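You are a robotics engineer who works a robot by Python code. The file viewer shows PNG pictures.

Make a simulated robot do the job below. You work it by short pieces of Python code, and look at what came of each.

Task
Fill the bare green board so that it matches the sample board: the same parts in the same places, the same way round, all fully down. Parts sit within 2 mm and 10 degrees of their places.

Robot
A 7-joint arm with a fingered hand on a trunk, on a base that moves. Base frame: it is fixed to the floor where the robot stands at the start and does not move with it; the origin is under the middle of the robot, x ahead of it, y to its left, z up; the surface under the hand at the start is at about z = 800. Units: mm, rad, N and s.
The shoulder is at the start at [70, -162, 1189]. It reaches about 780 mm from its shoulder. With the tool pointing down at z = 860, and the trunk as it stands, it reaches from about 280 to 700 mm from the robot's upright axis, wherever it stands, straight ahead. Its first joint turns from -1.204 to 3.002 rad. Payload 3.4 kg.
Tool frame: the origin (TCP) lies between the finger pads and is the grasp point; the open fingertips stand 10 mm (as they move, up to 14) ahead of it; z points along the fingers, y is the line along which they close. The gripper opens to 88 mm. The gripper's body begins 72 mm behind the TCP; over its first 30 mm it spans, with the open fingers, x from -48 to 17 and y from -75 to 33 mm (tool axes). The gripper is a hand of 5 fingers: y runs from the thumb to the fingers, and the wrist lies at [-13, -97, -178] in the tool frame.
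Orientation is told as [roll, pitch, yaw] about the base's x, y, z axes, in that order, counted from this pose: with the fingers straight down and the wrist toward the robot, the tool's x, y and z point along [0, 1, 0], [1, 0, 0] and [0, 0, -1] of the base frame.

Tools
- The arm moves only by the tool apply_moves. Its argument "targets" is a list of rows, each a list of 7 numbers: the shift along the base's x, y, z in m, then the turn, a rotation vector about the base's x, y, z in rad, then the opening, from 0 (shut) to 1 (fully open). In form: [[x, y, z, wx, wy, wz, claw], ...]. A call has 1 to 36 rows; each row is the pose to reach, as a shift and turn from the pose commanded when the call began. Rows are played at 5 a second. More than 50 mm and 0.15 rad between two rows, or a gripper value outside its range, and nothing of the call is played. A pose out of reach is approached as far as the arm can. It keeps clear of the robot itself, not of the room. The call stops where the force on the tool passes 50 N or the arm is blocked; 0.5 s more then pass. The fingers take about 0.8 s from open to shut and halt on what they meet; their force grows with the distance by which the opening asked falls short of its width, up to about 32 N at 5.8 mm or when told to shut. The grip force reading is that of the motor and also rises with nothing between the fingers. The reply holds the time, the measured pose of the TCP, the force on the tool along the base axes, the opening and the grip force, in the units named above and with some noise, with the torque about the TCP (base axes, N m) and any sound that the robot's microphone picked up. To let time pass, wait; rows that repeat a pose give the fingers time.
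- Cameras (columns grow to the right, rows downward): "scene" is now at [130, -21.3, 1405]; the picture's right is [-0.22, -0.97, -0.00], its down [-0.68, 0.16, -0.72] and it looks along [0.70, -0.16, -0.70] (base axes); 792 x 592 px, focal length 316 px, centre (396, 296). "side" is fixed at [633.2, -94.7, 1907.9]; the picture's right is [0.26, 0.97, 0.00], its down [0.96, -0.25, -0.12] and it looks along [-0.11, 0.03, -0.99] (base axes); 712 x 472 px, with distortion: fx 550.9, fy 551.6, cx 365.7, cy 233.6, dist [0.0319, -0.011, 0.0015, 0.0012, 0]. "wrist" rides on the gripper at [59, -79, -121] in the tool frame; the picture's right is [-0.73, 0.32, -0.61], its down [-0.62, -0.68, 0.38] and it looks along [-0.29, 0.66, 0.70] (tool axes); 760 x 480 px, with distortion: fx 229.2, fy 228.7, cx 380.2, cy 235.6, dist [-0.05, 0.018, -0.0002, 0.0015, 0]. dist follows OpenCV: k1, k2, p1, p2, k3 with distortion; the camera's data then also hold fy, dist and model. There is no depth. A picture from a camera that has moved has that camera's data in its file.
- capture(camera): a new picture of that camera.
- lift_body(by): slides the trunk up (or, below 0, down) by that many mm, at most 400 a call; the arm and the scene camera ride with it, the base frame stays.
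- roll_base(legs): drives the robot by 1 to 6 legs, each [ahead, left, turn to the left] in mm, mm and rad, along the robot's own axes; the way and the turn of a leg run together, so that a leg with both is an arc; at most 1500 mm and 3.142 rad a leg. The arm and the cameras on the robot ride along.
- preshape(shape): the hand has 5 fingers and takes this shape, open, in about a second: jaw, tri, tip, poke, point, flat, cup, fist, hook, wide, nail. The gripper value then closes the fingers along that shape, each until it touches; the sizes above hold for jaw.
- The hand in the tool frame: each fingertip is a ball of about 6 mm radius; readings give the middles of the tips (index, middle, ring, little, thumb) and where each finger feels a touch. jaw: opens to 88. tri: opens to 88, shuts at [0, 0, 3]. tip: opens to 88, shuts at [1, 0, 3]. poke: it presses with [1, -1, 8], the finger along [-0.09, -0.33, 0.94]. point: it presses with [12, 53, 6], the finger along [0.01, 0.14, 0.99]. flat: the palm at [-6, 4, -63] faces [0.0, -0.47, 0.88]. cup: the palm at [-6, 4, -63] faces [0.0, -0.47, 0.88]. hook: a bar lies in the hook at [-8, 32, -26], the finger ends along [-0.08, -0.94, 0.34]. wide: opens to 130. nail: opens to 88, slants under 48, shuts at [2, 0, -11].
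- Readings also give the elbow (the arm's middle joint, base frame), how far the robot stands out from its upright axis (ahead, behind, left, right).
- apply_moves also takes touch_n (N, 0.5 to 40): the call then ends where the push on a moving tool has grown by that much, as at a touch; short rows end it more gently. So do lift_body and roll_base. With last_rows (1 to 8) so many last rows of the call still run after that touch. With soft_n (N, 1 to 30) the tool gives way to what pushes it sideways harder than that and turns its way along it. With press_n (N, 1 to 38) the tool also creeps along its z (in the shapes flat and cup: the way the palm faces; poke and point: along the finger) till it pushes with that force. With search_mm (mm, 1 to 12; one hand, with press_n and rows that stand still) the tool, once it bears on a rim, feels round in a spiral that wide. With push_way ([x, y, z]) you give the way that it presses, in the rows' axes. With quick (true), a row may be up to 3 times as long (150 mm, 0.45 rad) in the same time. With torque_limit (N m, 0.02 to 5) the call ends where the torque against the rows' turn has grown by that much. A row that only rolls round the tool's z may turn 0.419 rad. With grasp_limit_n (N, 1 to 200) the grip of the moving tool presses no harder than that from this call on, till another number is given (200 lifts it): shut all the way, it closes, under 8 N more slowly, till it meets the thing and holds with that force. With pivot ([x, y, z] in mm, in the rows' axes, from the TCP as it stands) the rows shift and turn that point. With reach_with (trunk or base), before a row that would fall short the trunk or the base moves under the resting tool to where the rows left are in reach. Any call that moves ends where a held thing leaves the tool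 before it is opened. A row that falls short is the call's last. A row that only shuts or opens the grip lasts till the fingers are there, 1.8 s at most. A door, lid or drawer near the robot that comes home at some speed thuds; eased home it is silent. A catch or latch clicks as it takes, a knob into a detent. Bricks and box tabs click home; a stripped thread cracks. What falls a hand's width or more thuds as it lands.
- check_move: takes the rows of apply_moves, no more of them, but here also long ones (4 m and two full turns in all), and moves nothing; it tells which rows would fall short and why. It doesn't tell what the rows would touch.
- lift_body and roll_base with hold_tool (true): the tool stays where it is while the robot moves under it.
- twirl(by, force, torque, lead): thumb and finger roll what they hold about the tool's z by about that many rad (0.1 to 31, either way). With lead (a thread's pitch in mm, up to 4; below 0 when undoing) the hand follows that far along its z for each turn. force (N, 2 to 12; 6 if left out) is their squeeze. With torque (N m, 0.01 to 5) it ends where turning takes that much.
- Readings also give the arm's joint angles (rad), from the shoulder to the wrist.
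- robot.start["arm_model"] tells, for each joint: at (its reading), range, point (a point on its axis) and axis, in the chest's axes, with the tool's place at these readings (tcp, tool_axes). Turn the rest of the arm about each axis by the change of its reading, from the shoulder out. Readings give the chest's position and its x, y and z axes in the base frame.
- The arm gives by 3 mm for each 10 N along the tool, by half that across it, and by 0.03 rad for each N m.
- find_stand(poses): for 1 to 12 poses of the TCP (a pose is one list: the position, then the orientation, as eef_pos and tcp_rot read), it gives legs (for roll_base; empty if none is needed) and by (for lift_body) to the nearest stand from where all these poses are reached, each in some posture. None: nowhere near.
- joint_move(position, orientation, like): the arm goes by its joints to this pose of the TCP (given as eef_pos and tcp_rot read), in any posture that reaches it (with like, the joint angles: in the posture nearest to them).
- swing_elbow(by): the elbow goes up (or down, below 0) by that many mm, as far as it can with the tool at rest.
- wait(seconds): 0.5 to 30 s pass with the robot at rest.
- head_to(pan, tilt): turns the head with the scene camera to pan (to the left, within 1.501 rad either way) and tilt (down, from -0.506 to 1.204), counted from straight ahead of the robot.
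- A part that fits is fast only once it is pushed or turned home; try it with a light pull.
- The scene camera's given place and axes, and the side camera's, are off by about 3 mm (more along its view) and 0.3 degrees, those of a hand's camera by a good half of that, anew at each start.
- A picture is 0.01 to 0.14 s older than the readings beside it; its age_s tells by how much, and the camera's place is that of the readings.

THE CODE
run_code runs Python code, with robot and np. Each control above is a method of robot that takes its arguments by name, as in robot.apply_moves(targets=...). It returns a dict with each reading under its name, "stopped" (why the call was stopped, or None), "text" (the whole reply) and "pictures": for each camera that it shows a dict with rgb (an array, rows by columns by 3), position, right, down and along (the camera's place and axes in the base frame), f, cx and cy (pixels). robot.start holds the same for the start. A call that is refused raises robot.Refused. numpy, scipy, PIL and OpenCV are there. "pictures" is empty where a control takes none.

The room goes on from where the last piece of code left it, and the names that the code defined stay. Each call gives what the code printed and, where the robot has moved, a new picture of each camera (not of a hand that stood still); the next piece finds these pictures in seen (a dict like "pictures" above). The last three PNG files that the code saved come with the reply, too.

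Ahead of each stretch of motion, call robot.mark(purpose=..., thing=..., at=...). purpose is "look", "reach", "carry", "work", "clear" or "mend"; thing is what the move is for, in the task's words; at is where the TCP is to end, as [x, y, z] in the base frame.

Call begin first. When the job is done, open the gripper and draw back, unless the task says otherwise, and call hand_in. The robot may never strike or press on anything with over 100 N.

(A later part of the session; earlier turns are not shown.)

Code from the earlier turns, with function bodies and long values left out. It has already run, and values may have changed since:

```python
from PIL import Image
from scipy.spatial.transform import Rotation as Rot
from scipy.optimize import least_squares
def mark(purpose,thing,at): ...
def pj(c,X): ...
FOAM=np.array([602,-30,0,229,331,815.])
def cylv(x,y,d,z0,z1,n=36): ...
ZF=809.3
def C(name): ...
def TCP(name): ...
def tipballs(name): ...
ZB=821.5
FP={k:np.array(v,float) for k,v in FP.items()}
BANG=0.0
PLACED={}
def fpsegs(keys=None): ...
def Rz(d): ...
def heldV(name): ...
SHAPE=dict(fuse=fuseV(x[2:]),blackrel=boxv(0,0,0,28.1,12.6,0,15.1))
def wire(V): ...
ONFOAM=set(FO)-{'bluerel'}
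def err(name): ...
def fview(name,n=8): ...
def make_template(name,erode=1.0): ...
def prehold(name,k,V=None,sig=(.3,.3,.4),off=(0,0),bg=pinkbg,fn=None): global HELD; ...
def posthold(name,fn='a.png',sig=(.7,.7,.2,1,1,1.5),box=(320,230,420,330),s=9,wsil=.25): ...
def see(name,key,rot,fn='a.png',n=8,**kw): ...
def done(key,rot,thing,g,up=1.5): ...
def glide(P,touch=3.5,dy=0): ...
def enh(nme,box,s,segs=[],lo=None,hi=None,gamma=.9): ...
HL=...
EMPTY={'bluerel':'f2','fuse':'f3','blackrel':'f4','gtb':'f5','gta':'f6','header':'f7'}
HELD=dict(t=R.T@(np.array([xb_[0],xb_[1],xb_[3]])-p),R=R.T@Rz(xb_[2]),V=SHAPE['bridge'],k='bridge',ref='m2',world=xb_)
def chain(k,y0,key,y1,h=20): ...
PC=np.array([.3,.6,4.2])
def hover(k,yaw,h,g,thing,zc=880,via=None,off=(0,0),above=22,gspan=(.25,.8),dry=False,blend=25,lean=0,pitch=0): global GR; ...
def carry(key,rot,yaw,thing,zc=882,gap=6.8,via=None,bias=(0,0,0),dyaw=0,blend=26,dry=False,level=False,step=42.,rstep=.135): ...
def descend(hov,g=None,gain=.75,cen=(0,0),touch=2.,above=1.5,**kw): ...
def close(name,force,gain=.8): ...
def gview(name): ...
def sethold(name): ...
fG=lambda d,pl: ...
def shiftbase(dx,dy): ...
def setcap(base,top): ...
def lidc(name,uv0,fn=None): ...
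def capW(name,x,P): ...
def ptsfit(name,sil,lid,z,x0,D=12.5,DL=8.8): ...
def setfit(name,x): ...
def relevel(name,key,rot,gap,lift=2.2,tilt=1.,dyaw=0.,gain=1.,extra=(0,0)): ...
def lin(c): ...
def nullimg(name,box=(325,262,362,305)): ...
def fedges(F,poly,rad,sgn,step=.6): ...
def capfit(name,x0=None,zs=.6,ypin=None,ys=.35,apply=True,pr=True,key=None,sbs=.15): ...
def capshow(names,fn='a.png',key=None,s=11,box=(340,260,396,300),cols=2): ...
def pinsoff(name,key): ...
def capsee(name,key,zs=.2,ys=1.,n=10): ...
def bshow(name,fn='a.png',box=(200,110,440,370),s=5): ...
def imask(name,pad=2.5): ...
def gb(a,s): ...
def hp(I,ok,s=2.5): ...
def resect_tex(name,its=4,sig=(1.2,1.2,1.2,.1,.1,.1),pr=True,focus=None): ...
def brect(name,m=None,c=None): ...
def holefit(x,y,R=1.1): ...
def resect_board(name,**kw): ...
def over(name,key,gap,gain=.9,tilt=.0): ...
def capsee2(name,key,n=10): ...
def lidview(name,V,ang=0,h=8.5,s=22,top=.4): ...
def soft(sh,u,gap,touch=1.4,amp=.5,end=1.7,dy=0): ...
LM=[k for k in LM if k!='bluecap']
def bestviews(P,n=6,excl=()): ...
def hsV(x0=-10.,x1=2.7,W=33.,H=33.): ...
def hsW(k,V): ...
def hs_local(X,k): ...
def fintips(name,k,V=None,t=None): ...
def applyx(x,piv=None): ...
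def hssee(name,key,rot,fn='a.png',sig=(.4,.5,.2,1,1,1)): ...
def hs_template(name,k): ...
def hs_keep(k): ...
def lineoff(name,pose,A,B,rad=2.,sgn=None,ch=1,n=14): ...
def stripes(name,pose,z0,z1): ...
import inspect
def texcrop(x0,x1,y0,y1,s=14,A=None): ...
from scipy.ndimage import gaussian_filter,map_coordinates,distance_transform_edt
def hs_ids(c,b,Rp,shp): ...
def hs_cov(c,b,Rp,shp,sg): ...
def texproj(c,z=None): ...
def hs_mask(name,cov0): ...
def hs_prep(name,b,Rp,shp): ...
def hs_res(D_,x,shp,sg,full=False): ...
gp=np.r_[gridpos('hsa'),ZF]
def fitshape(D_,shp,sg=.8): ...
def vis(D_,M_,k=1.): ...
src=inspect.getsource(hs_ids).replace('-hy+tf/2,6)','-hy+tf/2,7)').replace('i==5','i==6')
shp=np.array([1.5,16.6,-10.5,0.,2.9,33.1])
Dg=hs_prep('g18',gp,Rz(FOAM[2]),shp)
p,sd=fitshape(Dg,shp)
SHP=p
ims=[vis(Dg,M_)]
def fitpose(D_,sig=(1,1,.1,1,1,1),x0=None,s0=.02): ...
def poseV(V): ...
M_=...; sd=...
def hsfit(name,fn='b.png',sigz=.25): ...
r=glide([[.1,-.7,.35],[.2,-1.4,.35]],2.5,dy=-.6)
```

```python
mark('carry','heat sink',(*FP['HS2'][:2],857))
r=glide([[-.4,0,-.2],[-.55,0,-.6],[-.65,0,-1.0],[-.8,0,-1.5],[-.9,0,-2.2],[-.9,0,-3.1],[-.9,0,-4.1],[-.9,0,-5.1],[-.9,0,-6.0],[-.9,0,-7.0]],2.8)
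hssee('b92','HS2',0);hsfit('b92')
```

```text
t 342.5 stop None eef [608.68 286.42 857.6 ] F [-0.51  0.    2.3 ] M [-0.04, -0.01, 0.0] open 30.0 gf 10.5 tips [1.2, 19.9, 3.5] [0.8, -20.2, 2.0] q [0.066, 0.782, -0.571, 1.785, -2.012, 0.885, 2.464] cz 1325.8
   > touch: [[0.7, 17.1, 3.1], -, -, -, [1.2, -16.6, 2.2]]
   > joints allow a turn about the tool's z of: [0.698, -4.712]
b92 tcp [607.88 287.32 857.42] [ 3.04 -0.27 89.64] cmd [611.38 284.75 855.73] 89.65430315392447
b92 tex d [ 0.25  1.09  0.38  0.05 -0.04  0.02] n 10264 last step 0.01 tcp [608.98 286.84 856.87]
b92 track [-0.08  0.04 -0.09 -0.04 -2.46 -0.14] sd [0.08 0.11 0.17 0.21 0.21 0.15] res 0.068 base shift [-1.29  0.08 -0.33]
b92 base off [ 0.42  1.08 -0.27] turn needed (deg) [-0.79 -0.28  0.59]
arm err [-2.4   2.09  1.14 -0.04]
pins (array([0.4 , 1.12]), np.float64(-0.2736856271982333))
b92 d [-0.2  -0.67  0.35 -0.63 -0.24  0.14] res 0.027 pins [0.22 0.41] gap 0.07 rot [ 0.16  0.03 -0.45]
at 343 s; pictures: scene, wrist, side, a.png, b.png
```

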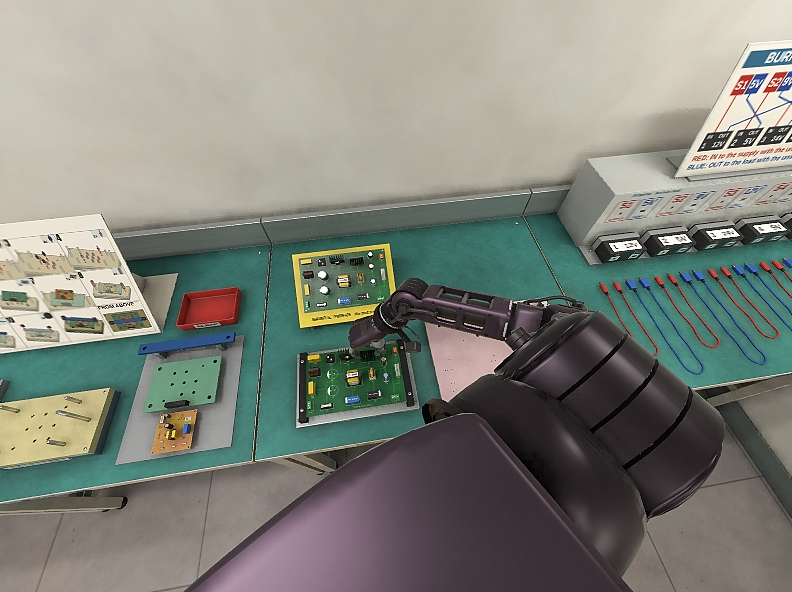

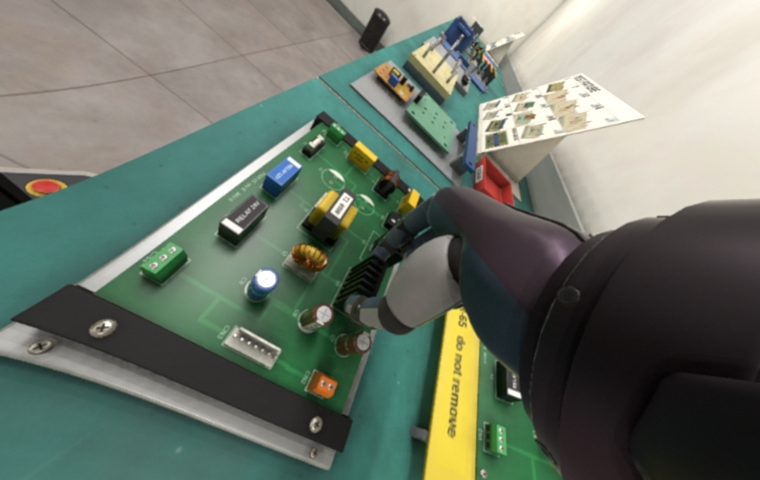

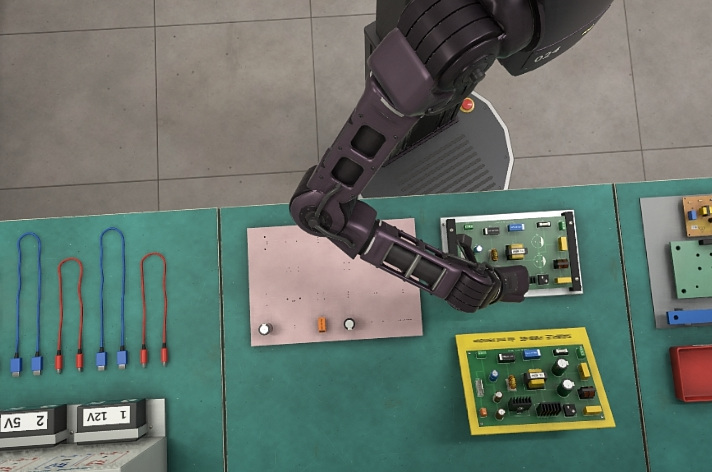

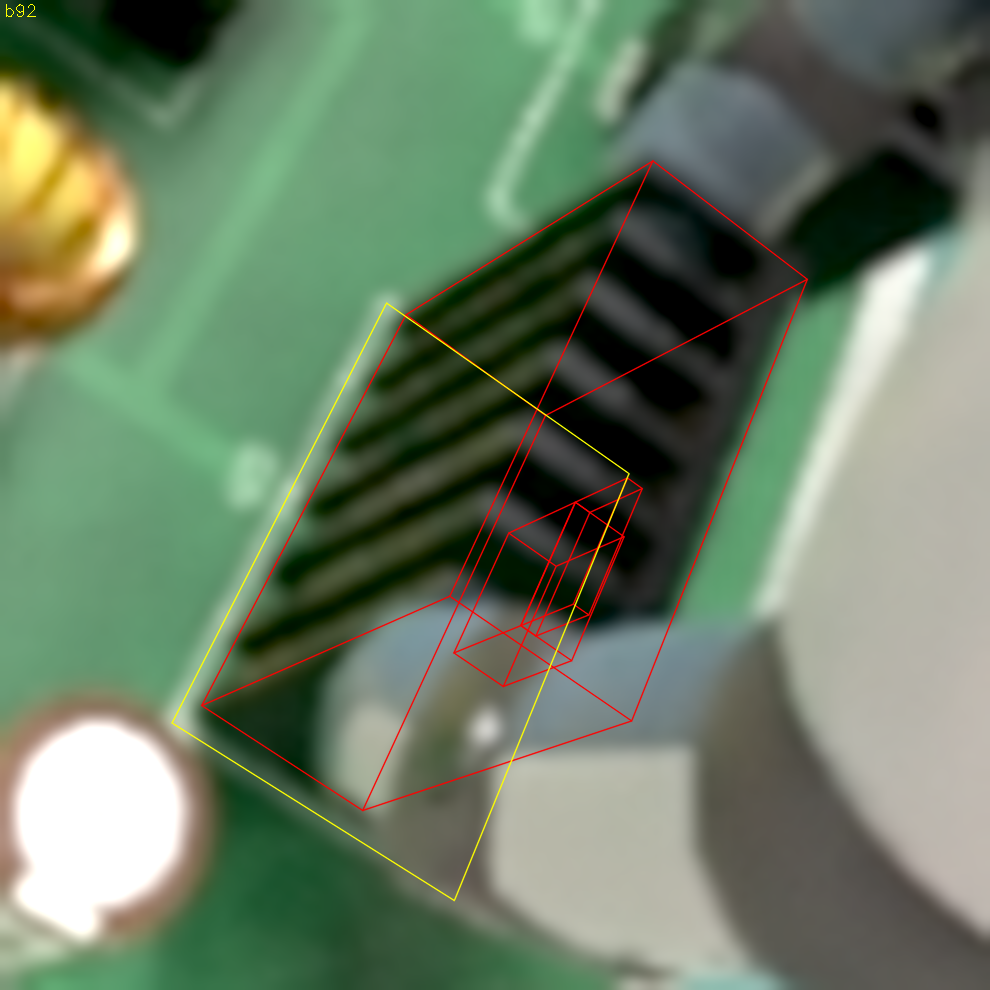

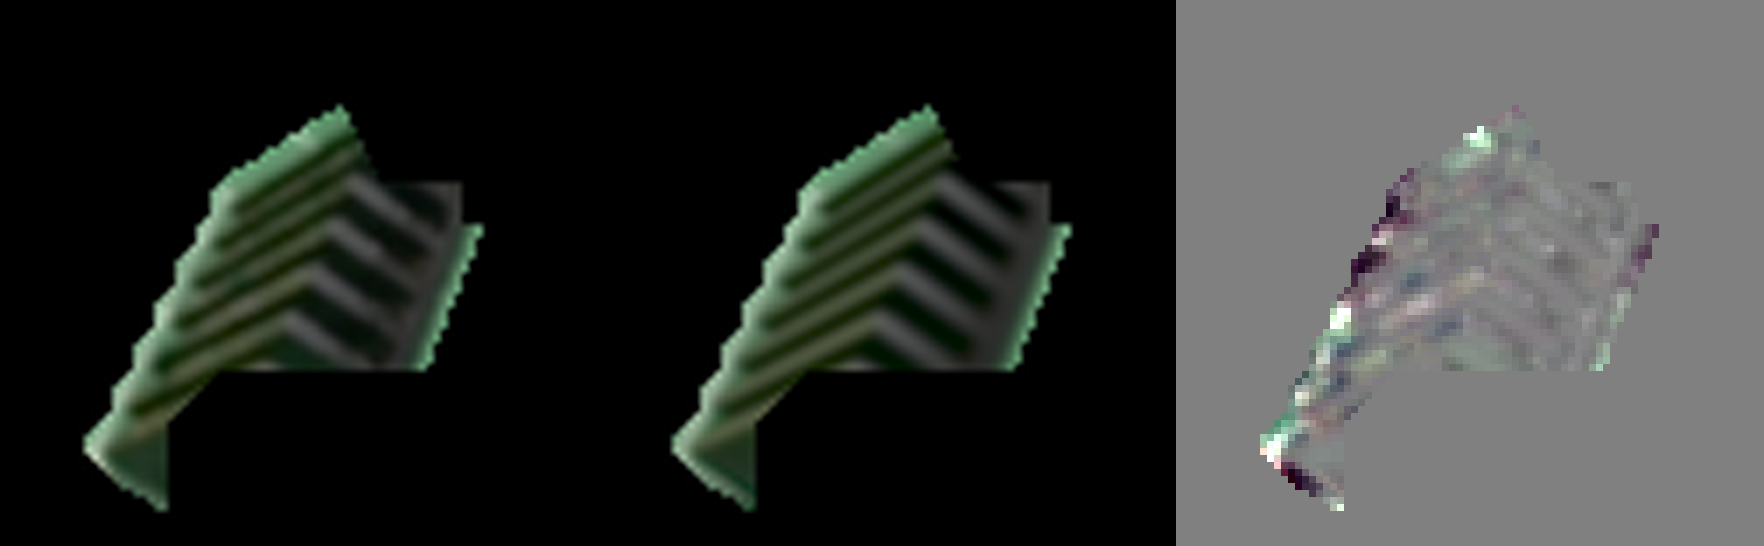

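```python
r=done('HS2',0,'heat sink',.42,up=1.5)
EMPTY['hsa']='f19';HL['hsa']=[(1.5,12.5),(1.5,-12.5)]
for k in('biga','bigb'):SHAPE[k]=cylv(0,0,21.3,0,35.1)
print(LM.keys() if hasattr(LM,'keys') else LM, ONFOAM)
for k,rot in(('bigb',-90),('biga',90)):
    for y0 in range(-90,271,30):
        y1=y0+rot
        print(k,y0,y1,[chain(k,y0,key,y1,33)[:60] for key in('BA','BB')])
```

```text
t 343.2 stop None eef [609.13 285.69 857.6 ] F [ 0.69  0.14 -0.2 ] M [-0.01, -0.03, 0.02] open 34.8 gf 0.0 tips [0.6, 23.2, 2.6] [1.7, -23.5, 2.2] q [0.066, 0.785, -0.569, 1.789, -2.011, 0.887, 2.466] cz 1325.8
   > joints allow a turn about the tool's z of: [0.698, -4.712]
['gtb', 'blackrel', 'xb', 'oterm', 'gta', 'biga', 'bigb', 'xa'] {'bigb', 'biga'}
bigb -90 -180 ['(pick rows<=11) would fall short: row 6, 7, 8, 9, 10, 11, 12', '(pick rows<=11) would fall short: row 6, 7, 8, 9, 10, 11, 12']
bigb -60 -150 ['(pick rows<=11) would fall short: row 8, 9, 10, 11, 12, 13, ', '(pick rows<=11) would fall short: row 8, 9, 10, 11, 12, 13, ']
bigb -30 -120 ['(pick rows<=11) would fall short: row 12, 13, 14, 15, 16, 17', '(pick rows<=11) would fall short: row 12, 13, 14, 15, 16, 17']
bigb 0 -90 ['(pick rows<=11) would fall short: row 14, 15, 16, 17, 18, 19', '(pick rows<=11) would fall short: row 14, 15, 16, 17, 18, 19']
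bigb 30 -60 ['(pick rows<=11) would fall short: row 17, 18, 19, 20, 21, 22', '(pick rows<=11) would fall short: row 17, 18, 19, 20, 21, 22']
bigb 60 -30 ['(pick rows<=11) would fall short: row 10, 18, 19, 20, 21, 22', '(pick rows<=11) would fall short: row 10, 18, 19, 20, 21, 22']
bigb 90 0 ['(pick rows<=11) would fall short: row 9, 10, 11, 20, 21, 22,', '(pick rows<=11) would fall short: row 9, 10, 11, 20, 21, 22,']
bigb 120 30 ['(pick rows<=11) would fall short: row 8, 9, 10, 11, 12 (row ', '(pick rows<=11) would fall short: row 8, 9, 10, 11, 12 (row ']
bigb 150 60 ['(pick rows<=11) would fall short: row 8, 9, 10, 11, 12 (row ', '(pick rows<=11) would fall short: row 8, 9, 10, 11, 12 (row ']
bigb 180 90 ['(pick rows<=11) would fall short: row 10, 11 (row 10: joint ', '(pick rows<=11) would fall short: row 10, 11 (row 10: joint ']
bigb 210 120 ['OK', 'OK']
bigb 240 150 ['OK', 'OK']
bigb 270 180 ['OK', 'OK']
biga -90 0 ['(pick rows<=11) would fall short: row 5, 6, 7, 8, 9, 10, 11,', '(pick rows<=11) would fall short: row 5, 6, 7, 8, 9, 10, 11,']
biga -60 30 ['(pick rows<=11) would fall short: row 6, 7, 8, 9, 10, 11, 12', '(pick rows<=11) would fall short: row 6, 7, 8, 9, 10, 11, 12']
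biga -30 60 ['(pick rows<=11) would fall short: row 8, 9, 10, 11, 12, 13, ', '(pick rows<=11) would fall short: row 8, 9, 10, 11, 12, 13, ']
biga 0 90 ['OK', 'OK']
biga 30 120 ['OK', 'OK']
biga 60 150 ['OK', 'OK']
biga 90 180 ['OK', 'OK']
biga 120 210 ['OK', 'OK']
biga 150 240 ['OK', 'OK']
biga 180 270 ['OK', 'OK']
biga 210 300 ['OK', 'OK']
biga 240 330 ['OK', 'OK']
biga 270 360 ['(pick rows<=11) would fall short: row 17, 18, 19, 20, 21, 22', '(pick rows<=11) would fall short: row 16, 17, 18, 19, 20, 21']
at 343 s; pictures: scene, wrist, side
```

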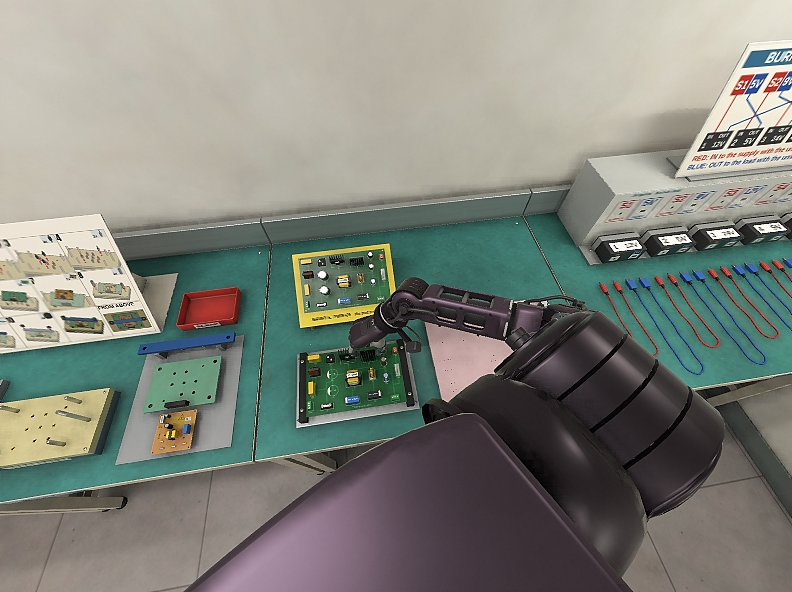

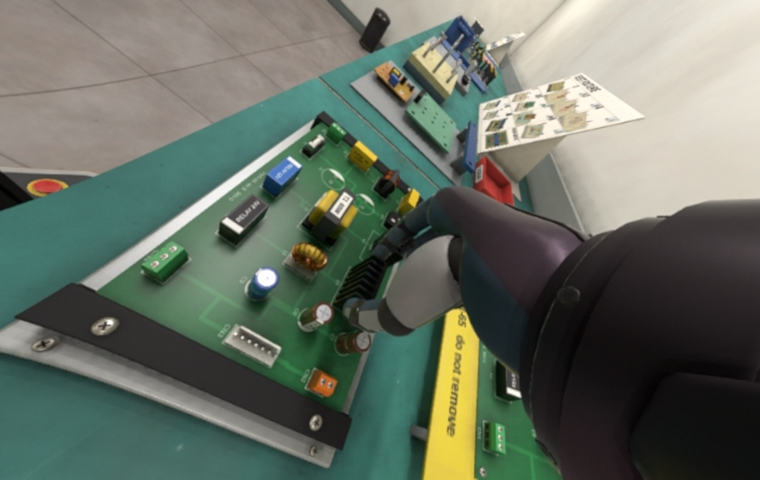

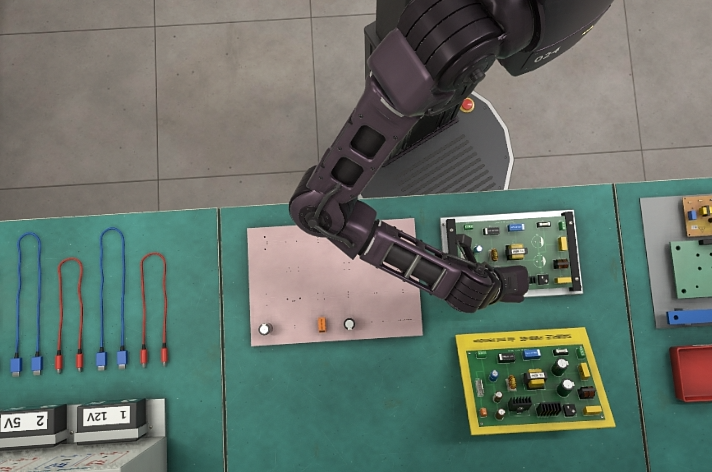

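```python
for k in('TR','CH','X2','X1','HS1','BA','BB'):print(k,FP[k],(PLACED[k][:,2].max()-ZB).round(1) if k in PLACED else '')
r=hover('biga',90,33,.36,'big capacitor',zc=898,above=22)
fview('f19');prehold('f19','biga',sig=(.03,.03,.01),fn='a.png')
```

```text
TR [565.03 324.36  31.34  37.3 ] 30.5
CH [592.82 410.53  19.28  25.41] 23.4
X2 [554.81 416.33  27.29  11.29] 18.6
X1 [624.85 410.6   11.3   27.32] 18.6
HS1 [617.04 334.5   23.31  35.3 ] 33.1
BA [584.91 372.37  23.2 ] 
BB [546.89 372.27  23.19] 
11 every row is in reach
t 345.9 stop None eef [681.07  -5.45 866.  ] F [ 0.55 -0.2  -0.3 ] M [0.01, -0.04, -0.01] open 29.2 gf 0.0 tips [-0.3, 22.1, 3.7] [0.1, -23.3, 2.5] q [-0.319, 1.129, -0.117, 1.21, -1.093, 1.04, 1.34] cz 1326.2
   > joints allow a turn about the tool's z of: [2.618, -4.014]
f19 tcp [681.55  -5.56 865.13] [ 0.49 -0.02 90.04] cmd [684.67  -6.18 865.53] 90.18792474200018
f19 d [ 0.15  0.33 -1.25 -0.01  0.02 -0.06] tcp [681.42  -6.55 865.93] edges 154 board 12 holes 34 0.15 sil 1 sd z 0.08
    f19:124/0.18
off grid [-0.15 -0.02  0.  ]
at 346 s; pictures: scene, wrist, side, a.png
```

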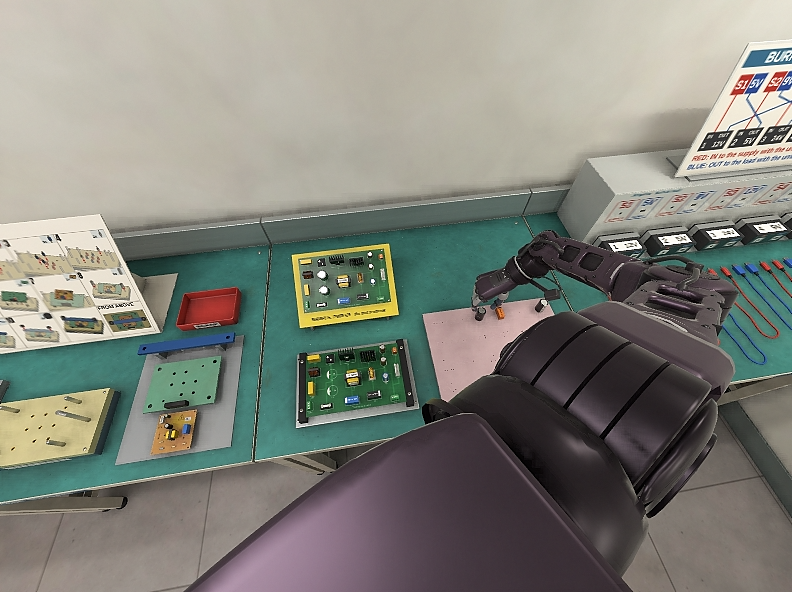

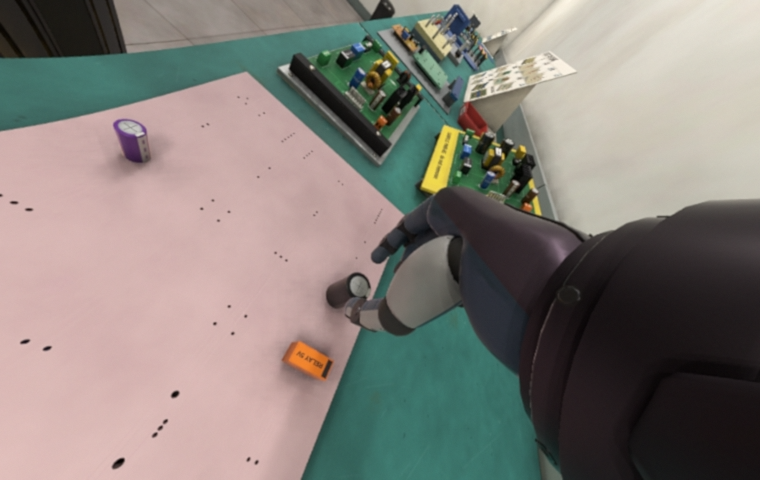

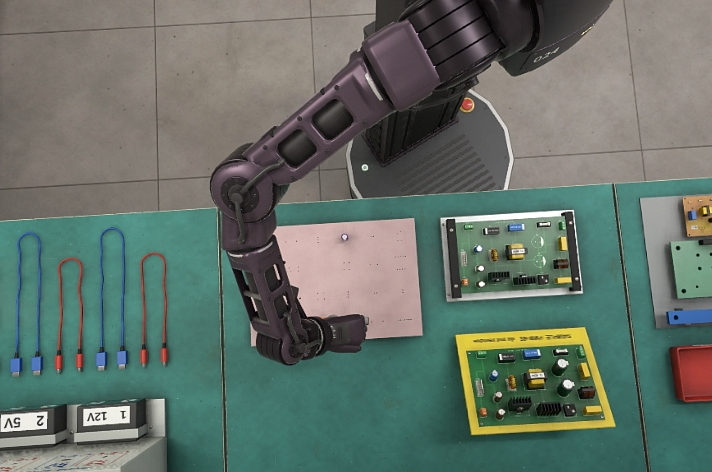

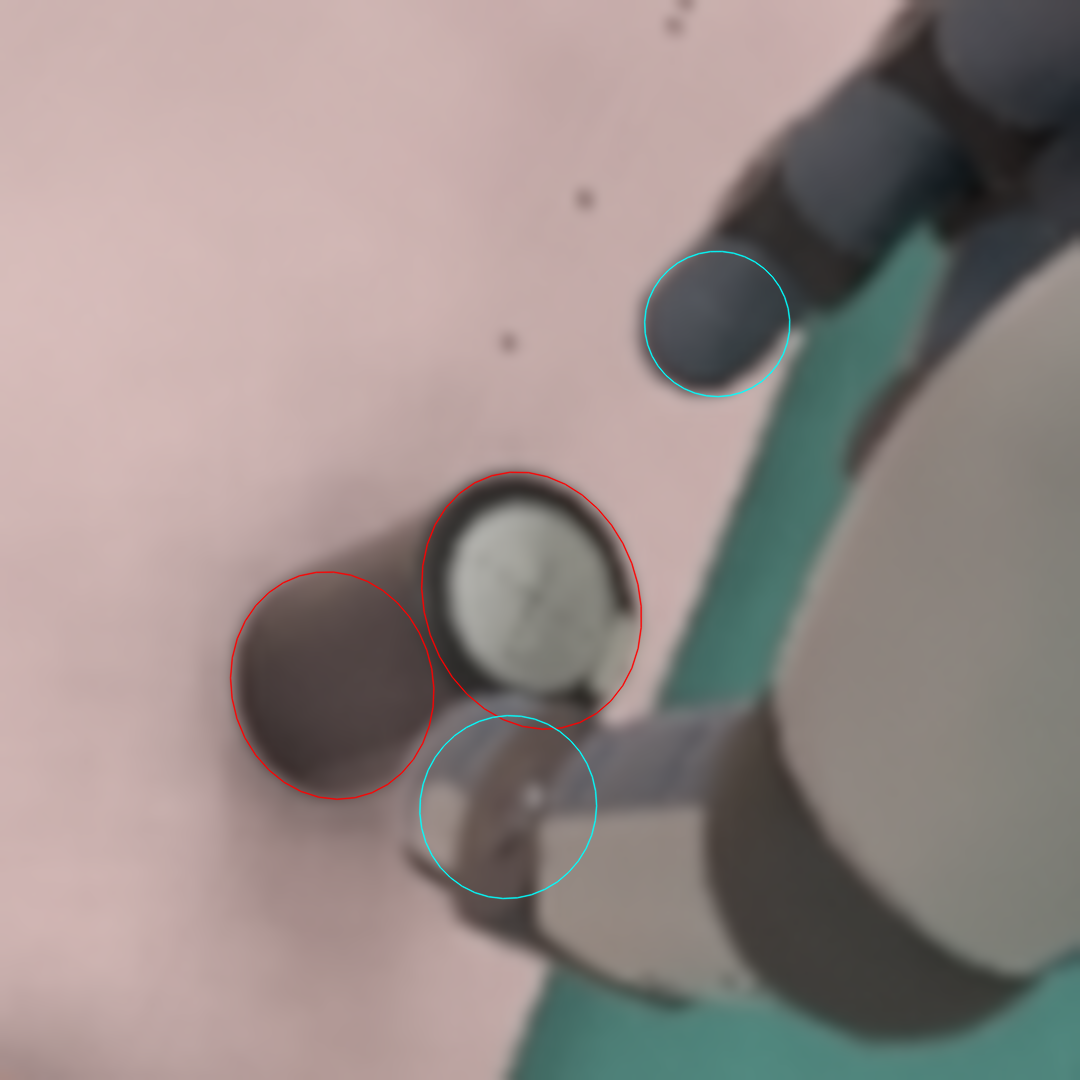

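```python
r=descend('f19',gain=.9)
if r is not None:gview('g19')
```

```text
hover err [-3.25 -0.37  0.4  -0.17] aim [687.44  -5.87 844.87  90.19]
t 347.4 stop None eef [684.13  -5.45 843.7 ] F [ 0.2   0.04 -0.1 ] M [0.02, -0.02, -0.01] open 29.2 gf 0.1 tips [-0.3, 22.1, 3.7] [0.1, -23.3, 2.5] q [-0.215, 1.068, -0.178, 1.103, -1.133, 1.068, 1.295] cz 1326.2
   > joints allow a turn about the tool's z of: [0.873, -3.84]
g19 tcp [684.87  -5.62 844.14] [ 0.52  0.1  89.82] cmd [687.44  -5.87 844.87] 90.18792474200018
g19 d [ 0.11  0.29 -0.69 -0.04  0.04  0.1 ] tcp [684.82  -6.17 844.56] edges 138 board 8 holes 27 0.11 sil 1 sd z 0.1
at 347 s; pictures: scene, wrist, side
```

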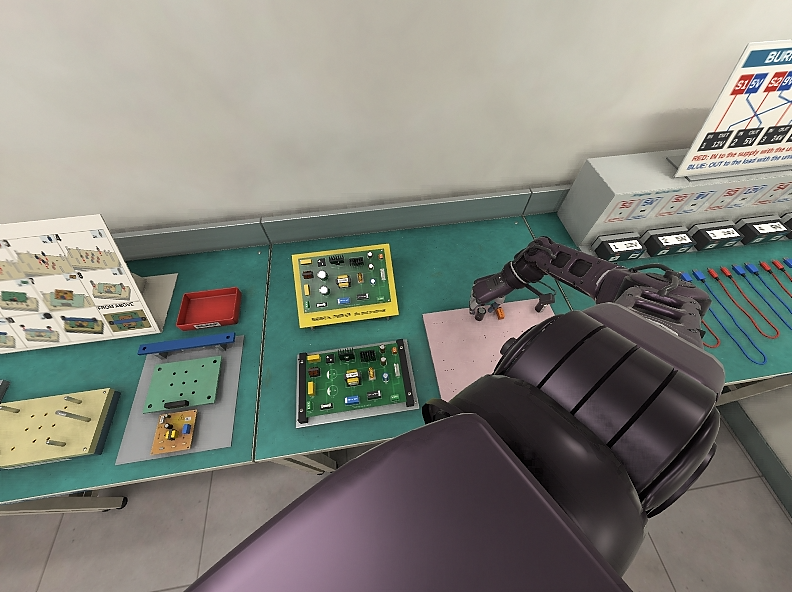

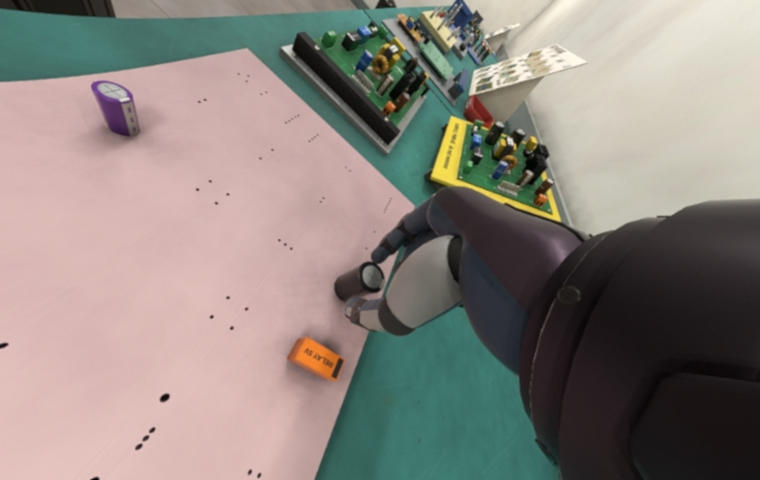

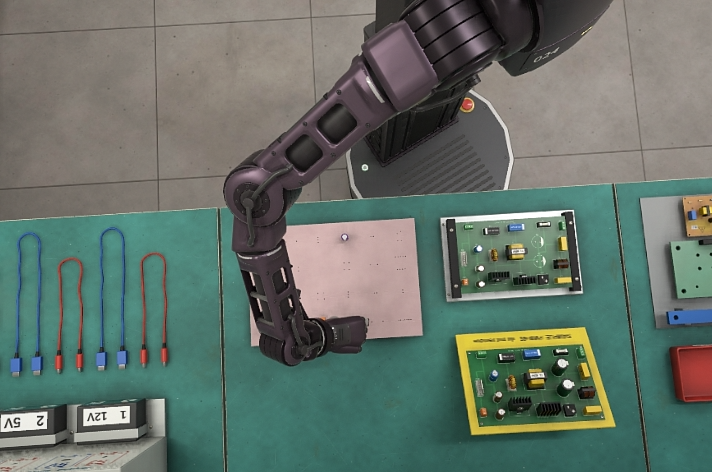

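```python
sethold('g19');make_template('g19');print(PC,GR['T'],HELD['t'])
im1=enh('g19',(320,240,410,330),10,wire(heldV('g19'))+tipballs('g19'),lo=5,hi=220,gamma=.8)
r=close('g19',7,gain=.9)
fview('h19');posthold('h19',fn=None)
im2=enh('h19',(320,240,410,330),10,wire(heldV('h19'))+tipballs('h19'),lo=5,hi=220,gamma=.8)
Image.fromarray(np.hstack([im1,im2])).save('a.png')
```

```text
[0.3 0.6 4.2] [684.52  -6.2  843.53  90.19] [ 0.31  0.65 34.04]
last bit [-0.27 -0.02 -0.93]
t 348.8 stop None eef [683.25  -5.63 843.1 ] F [-0.2   0.98 -0.2 ] M [0.01, -0.01, -0.01] open 17.7 gf 7.1 tips [-0.1, 13.0, 3.4] [0.0, -16.5, 2.0] q [-0.208, 1.063, -0.183, 1.098, -1.138, 1.068, 1.293] cz 1326.2
   > touch: [[-0.6, 9.2, 2.8], -, -, -, [0.0, -12.0, 1.6]]
   > joints allow a turn about the tool's z of: [0.873, -3.84]
h19 tcp [683.84  -5.18 842.33] [ 0.49  0.12 89.98] cmd [687.18  -5.89 843.94] 90.18792474200018
h19 d [ 0.97  0.68  0.22  0.01 -0.03 -0.  ] tcp [685.1   -5.18 842.54] edges 137 board 8 holes 27 0.1 sil 1 sd z 0.1
h19 track [ 0.51 -0.44 -0.13 -0.59 -0.09  1.07] sd [0.05 0.09 0.13 0.13 0.1  0.34] res 0.025 base shift [ 0.47 -0.14 -0.12]
in tool [ 1.09 -0.49 31.89]
at 349 s; pictures: scene, wrist, side, a.png
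```

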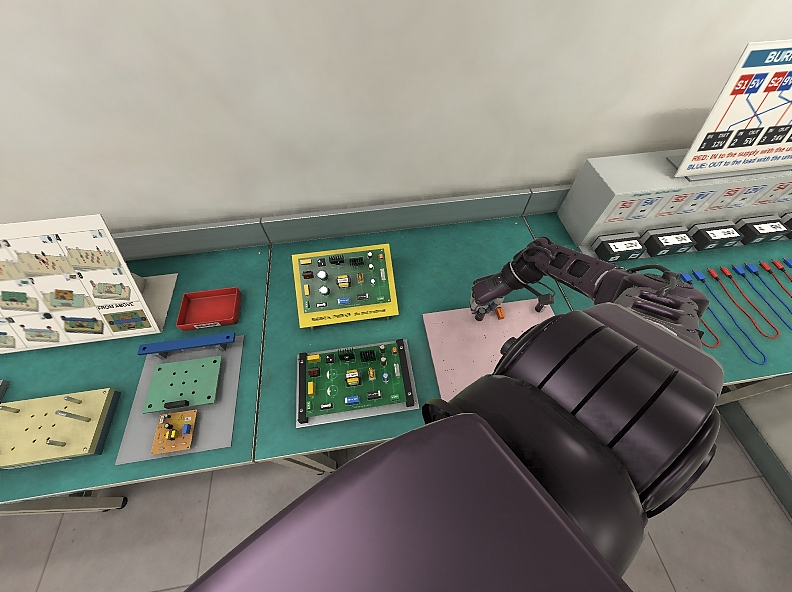

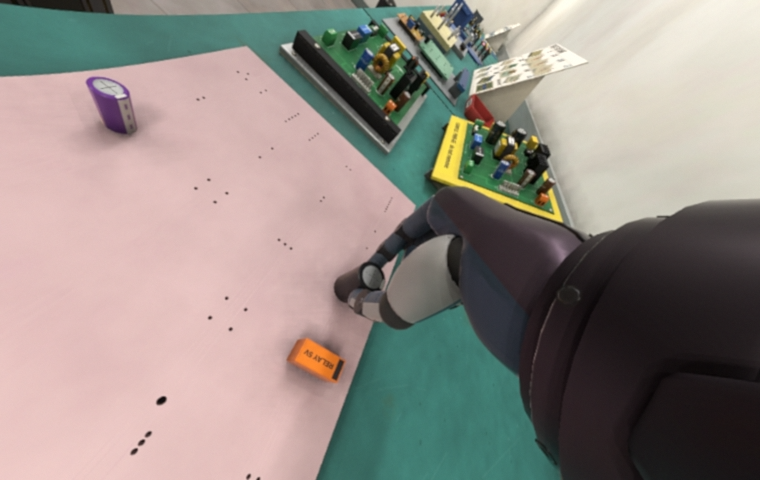

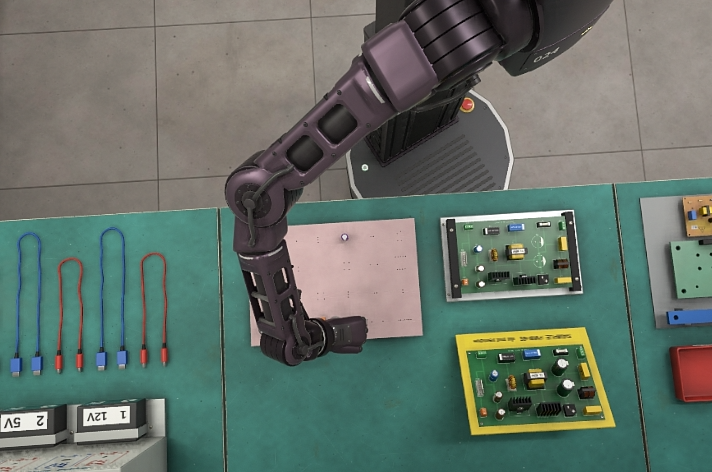

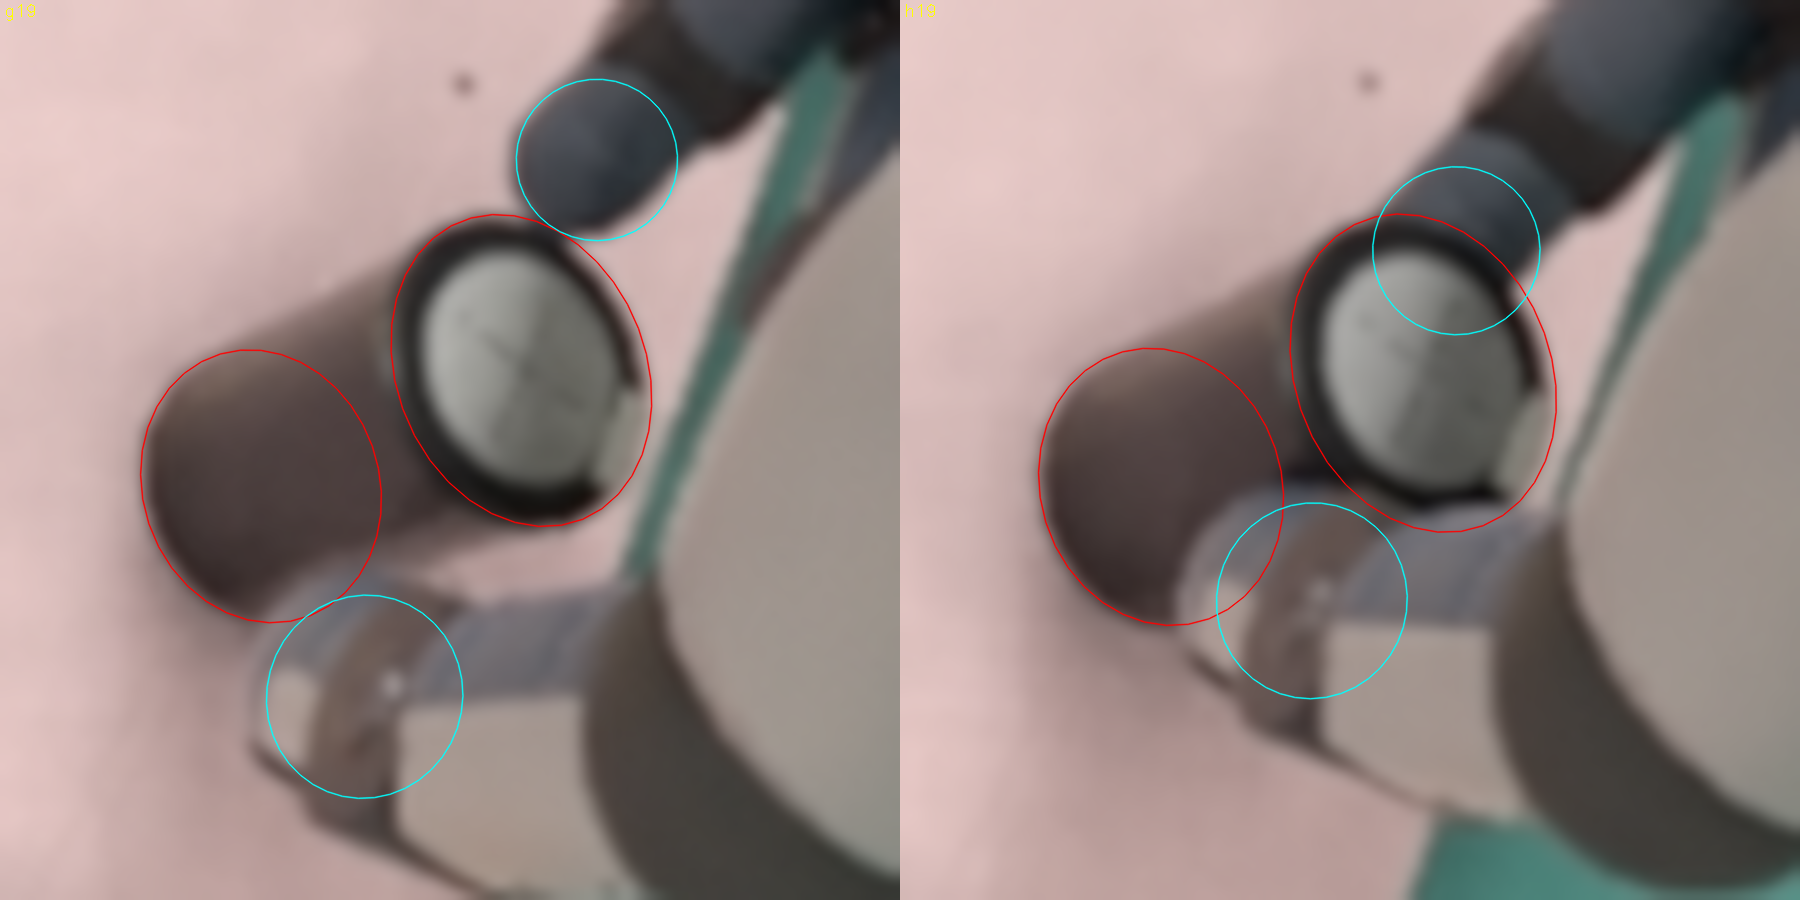

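```python
r=carry('BA',90,180,'big capacitor',gap=7.5,zc=906,bias=(2,-.5,0))
see('b93','BA',90,fn=None,wsil=0,sig=(.4,.5,.2,1,1,2));print(pinsoff('b93','BA'))
Image.fromarray(np.hstack([enh('b93',(320,240,410,330),10,s_,lo=5,hi=200,gamma=.75) for s_ in([],wire(heldV('b93'))+[(q,(255,255,0)) for q in fpsegs(['BA','BB'])])])).save('a.png')
```

```text
19 every row is in reach lean [-0.56 -0.7  -0.  ]
t 353.8 stop None eef [582.73 375.97 865.  ] F [-0.31  0.04 -0.5 ] M [0.03, -0.01, 0.0] open 17.2 gf 6.9 tips [-0.1, 13.0, 3.4] [0.0, -16.5, 2.0] q [1.065, 0.421, -1.77, 1.248, -1.262, 1.241, 1.182] cz 1327.1
   > touch: [[0.3, 9.4, 2.7], -, -, -, [-0.5, -12.1, 2.9]]
   > joints allow a turn about the tool's z of: [1.396, -3.491]
b93 tcp [584.32 376.72 863.79] [   0.97    0.82 -179.19] cmd [586.   373.26 863.6 ] 180.99508802784555
b93 tex d [-0.18 -0.91  0.67  0.04 -0.05 -0.02] n 6939 last step 0.0 tcp [583.37 376.35 863.61]
b93 track [-0.49 -0.27 -0.01  1.6  -1.02  0.93] sd [0.13 0.15 0.18 0.48 0.48 0.89] res 0.138 base shift [-0.96 -1.02 -0.02]
b93 base off [0.43 3.35 7.54] turn needed (deg) [-0.69  1.73  1.15]
arm err [-2.64  3.09  0.01 -0.24]
(array([0.54, 3.39]), np.float64(7.53638737655865))
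at 354 s; pictures: scene, wrist, side, a.png
```

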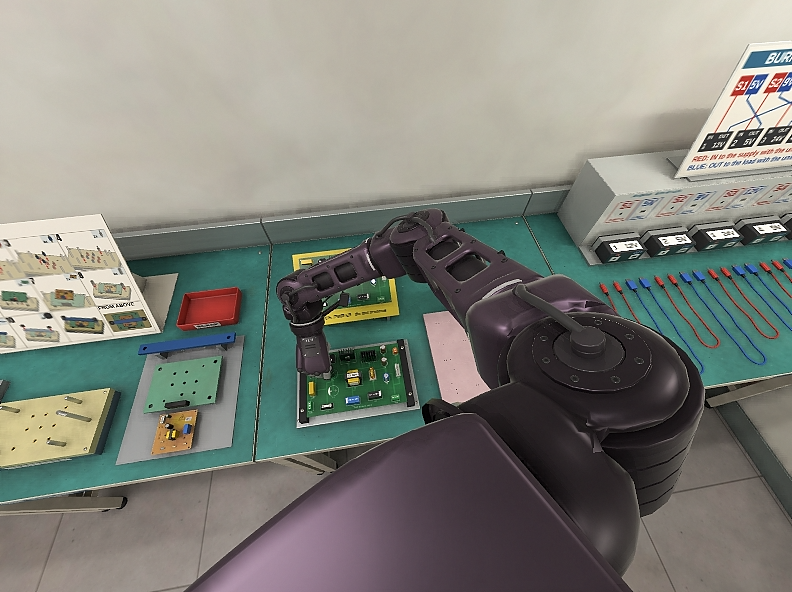

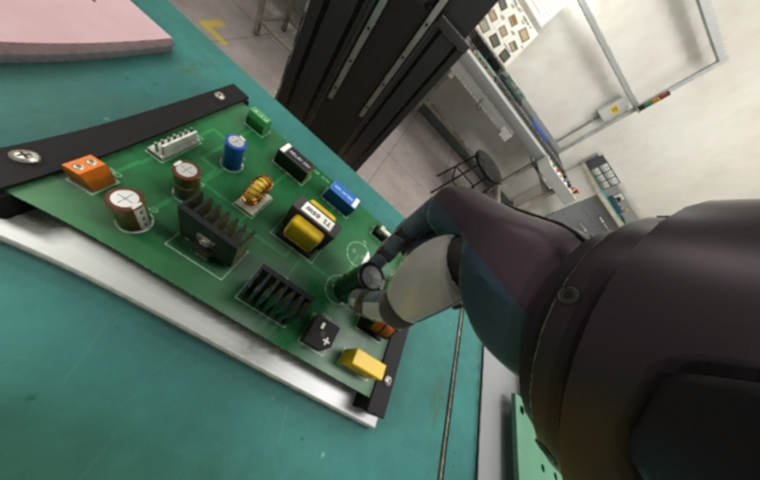

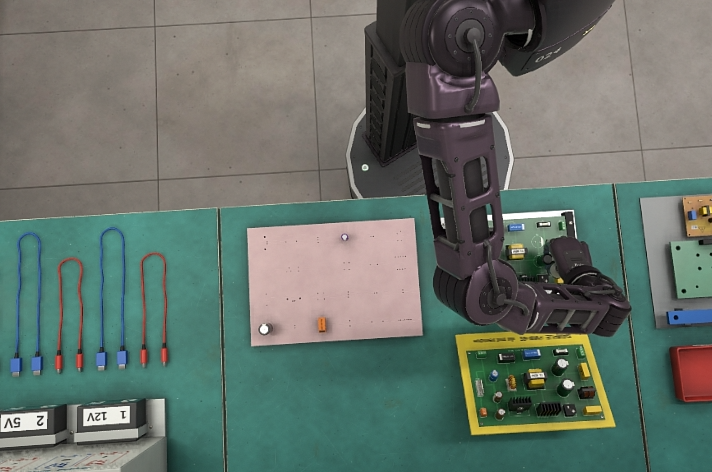

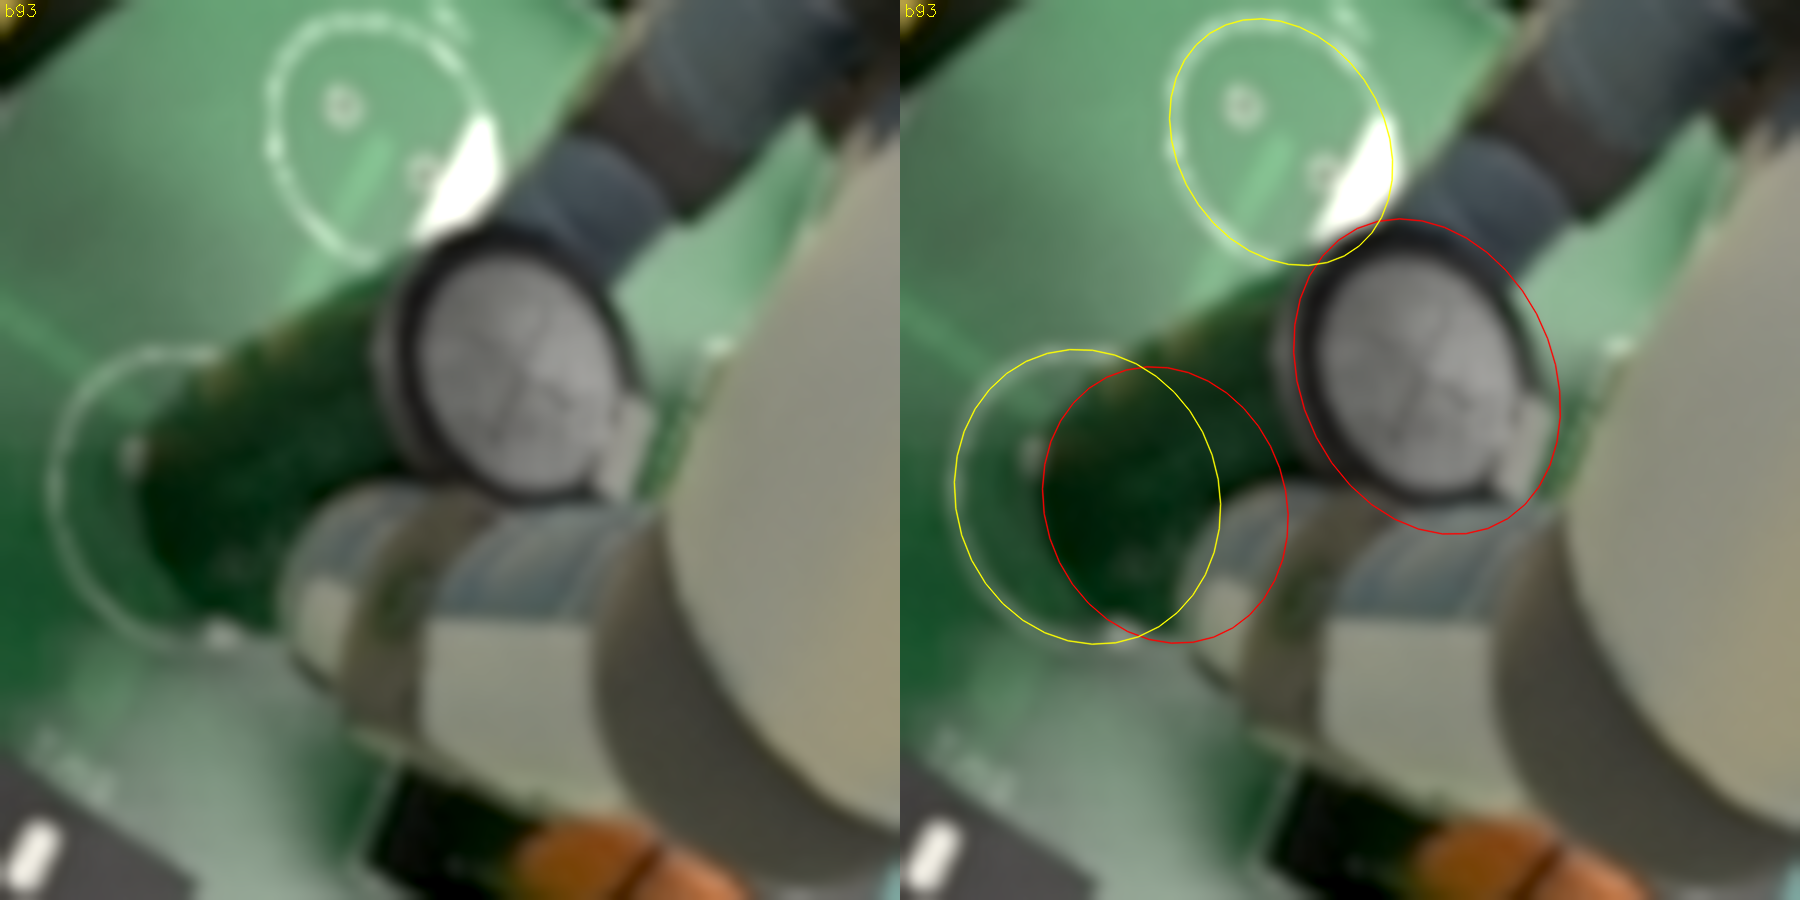

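```python
def radial(name,b,Rp,z,r0,r1,angs,sign,gam=1.5,wch=(.3,.5,.2)):
    c=C(name);L=((np.clip(c['rgb'],0,255)/255.)**gam)@np.array(wch);rs=np.arange(r0,r1,.05);o=[]
    for a in angs:
        d=np.array([np.cos(np.radians(a)),np.sin(np.radians(a)),0]);X_=(rs[:,None]*d+[0,0,z])@Rp.T+b;uv=pj(c,X_);I_=map_coordinates(L,[uv[:,1],uv[:,0]],order=3)
        g=sign*np.gradient(gaussian_filter(I_,3),rs);i=np.argmax(g[4:-4])+4;o.append((a,rs[i],g[i],4<i<len(rs)-5))
    return np.array(o)
def circfit(o,r=None,gmin=0):
    o=o[(o[:,3]>0)&(o[:,2]>gmin)];a=np.radians(o[:,0]);f=lambda x:(np.hypot(o[:,1]*np.cos(a)-x[0],o[:,1]*np.sin(a)-x[1])-(x[2] if r is None else r))/.15
    s=least_squares(lambda x:np.r_[f(x),(x[2]-9)*1e-3],[0,0,9.],loss='cauchy');return s.x,f(s.x)*.15,o
def inhand(name,t,Rh):
    p,R=TCP(name);return p+R@t,R@Rh
p,R=TCP('h19');x=HELD['world'];t_h=R.T@(np.array([x[0],x[1],ZF])-p);R_h=R.T@Rz(x[2])
pg,Rg=TCP('g19');t_g=Rg.T@(np.array([x[0],x[1],ZF])-pg);R_g=Rg.T@Rz(x[2])
pf,Rf=TCP('f19');t_f=Rf.T@(np.array([x[0],x[1],ZF])-pf);R_f=Rf.T@Rz(x[2])
print(t_h)
for n,(t,Rh) in(('f19',(t_f,R_f)),('g19',(t_g,R_g)),('h19',(t_h,R_h)),('b93',(t_h,R_h))):
    b,Rp=inhand(n,t,Rh);o=radial(n,b,Rp,35.1,5.5,10.2,np.arange(35,326,10),-1);xx,e,o=circfit(o);print(n,'lid',xx,e.std().round(2),len(e))
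    o=radial(n,b,Rp,0,8.3,13,np.arange(135,290,7),1);print('  foot r',np.round(o[:,1],1));print('  g',np.round(o[:,2]*100,1));xx,e,o=circfit(o,10.5);print('  foot',xx[:2],e.std().round(2))
```

```text
[ 0.62 -0.35 32.02]
f19 lid [-0.14  0.01  7.68] 0.11 30
  foot r [11.3 11.  10.9 10.8 10.8 10.8 10.7 10.6 10.7 10.6 10.4 10.4 10.4 10.5 10.5 10.5 10.6 10.7 10.6 10.5 10.6 10.7 10.8]
  g [12.  13.2 14.4 15.4 15.9 16.5 16.7 17.7 18.8 19.9 19.  18.8 19.3 17.7 15.5 13.2 12.2 12.1 12.2 12.2 10.3 10.   9.9]
  foot [-0.17  0.07] 0.2
g19 lid [-0.09 -0.12  7.74] 0.05 30
  foot r [11.3 11.  10.9 10.8 10.9 10.7 10.7 10.7 10.8 10.8 10.7 10.6 10.7 10.6 10.7 10.6 10.5 10.6 10.6 10.7 10.7 10.8 10.7]
  g [13.6 15.6 14.8 14.9 15.  17.6 20.1 21.1 20.4 21.  20.  20.9 22.  18.7 17.1 14.8 13.5 12.3 10.8 10.9 10.4  9.6  7.8]
  foot [-0.24  0.01] 0.18
h19 lid [-0.6  -0.52  7.73] 0.07 30
  foot r [11.4 11.1 10.9 10.9 11.  11.  11.  11.  11.1 11.2 11.1 11.1 11.1 11.3 11.1 11.1 11.1 11.1 11.1 11.1 11.1 11.1 11.1]
  g [12.7 13.7 13.  13.8 14.6 17.6 21.  21.  19.4 18.9 18.3 18.4 19.2 18.4 18.4 15.3 14.1 11.3 10.1 11.2 11.7 11.8 12.4]
  foot [-0.52 -0.44] 0.21
b93 lid [-0.78 -0.84  7.62] 0.06 30
  foot r [11.1 10.4 10.6 11.1 12.5 10.3 10.5 11.  11.  10.9 10.9 11.1 11.4 11.5 11.7 11.7 11.5 11.7 11.8 12.2 11.5 11.4 11.4]
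  g [ 5.7  8.5 12.5  9.1  6.1  4.5  4.2  4.9  3.2  6.7  5.5  2.3  1.9  2.   2.   2.5  2.2  2.2  1.3  2.7 10.7 13.3  8.3]
  foot [-0.35 -1.04] 0.51
at 354 s; pictures: none, as the robot has not moved
```

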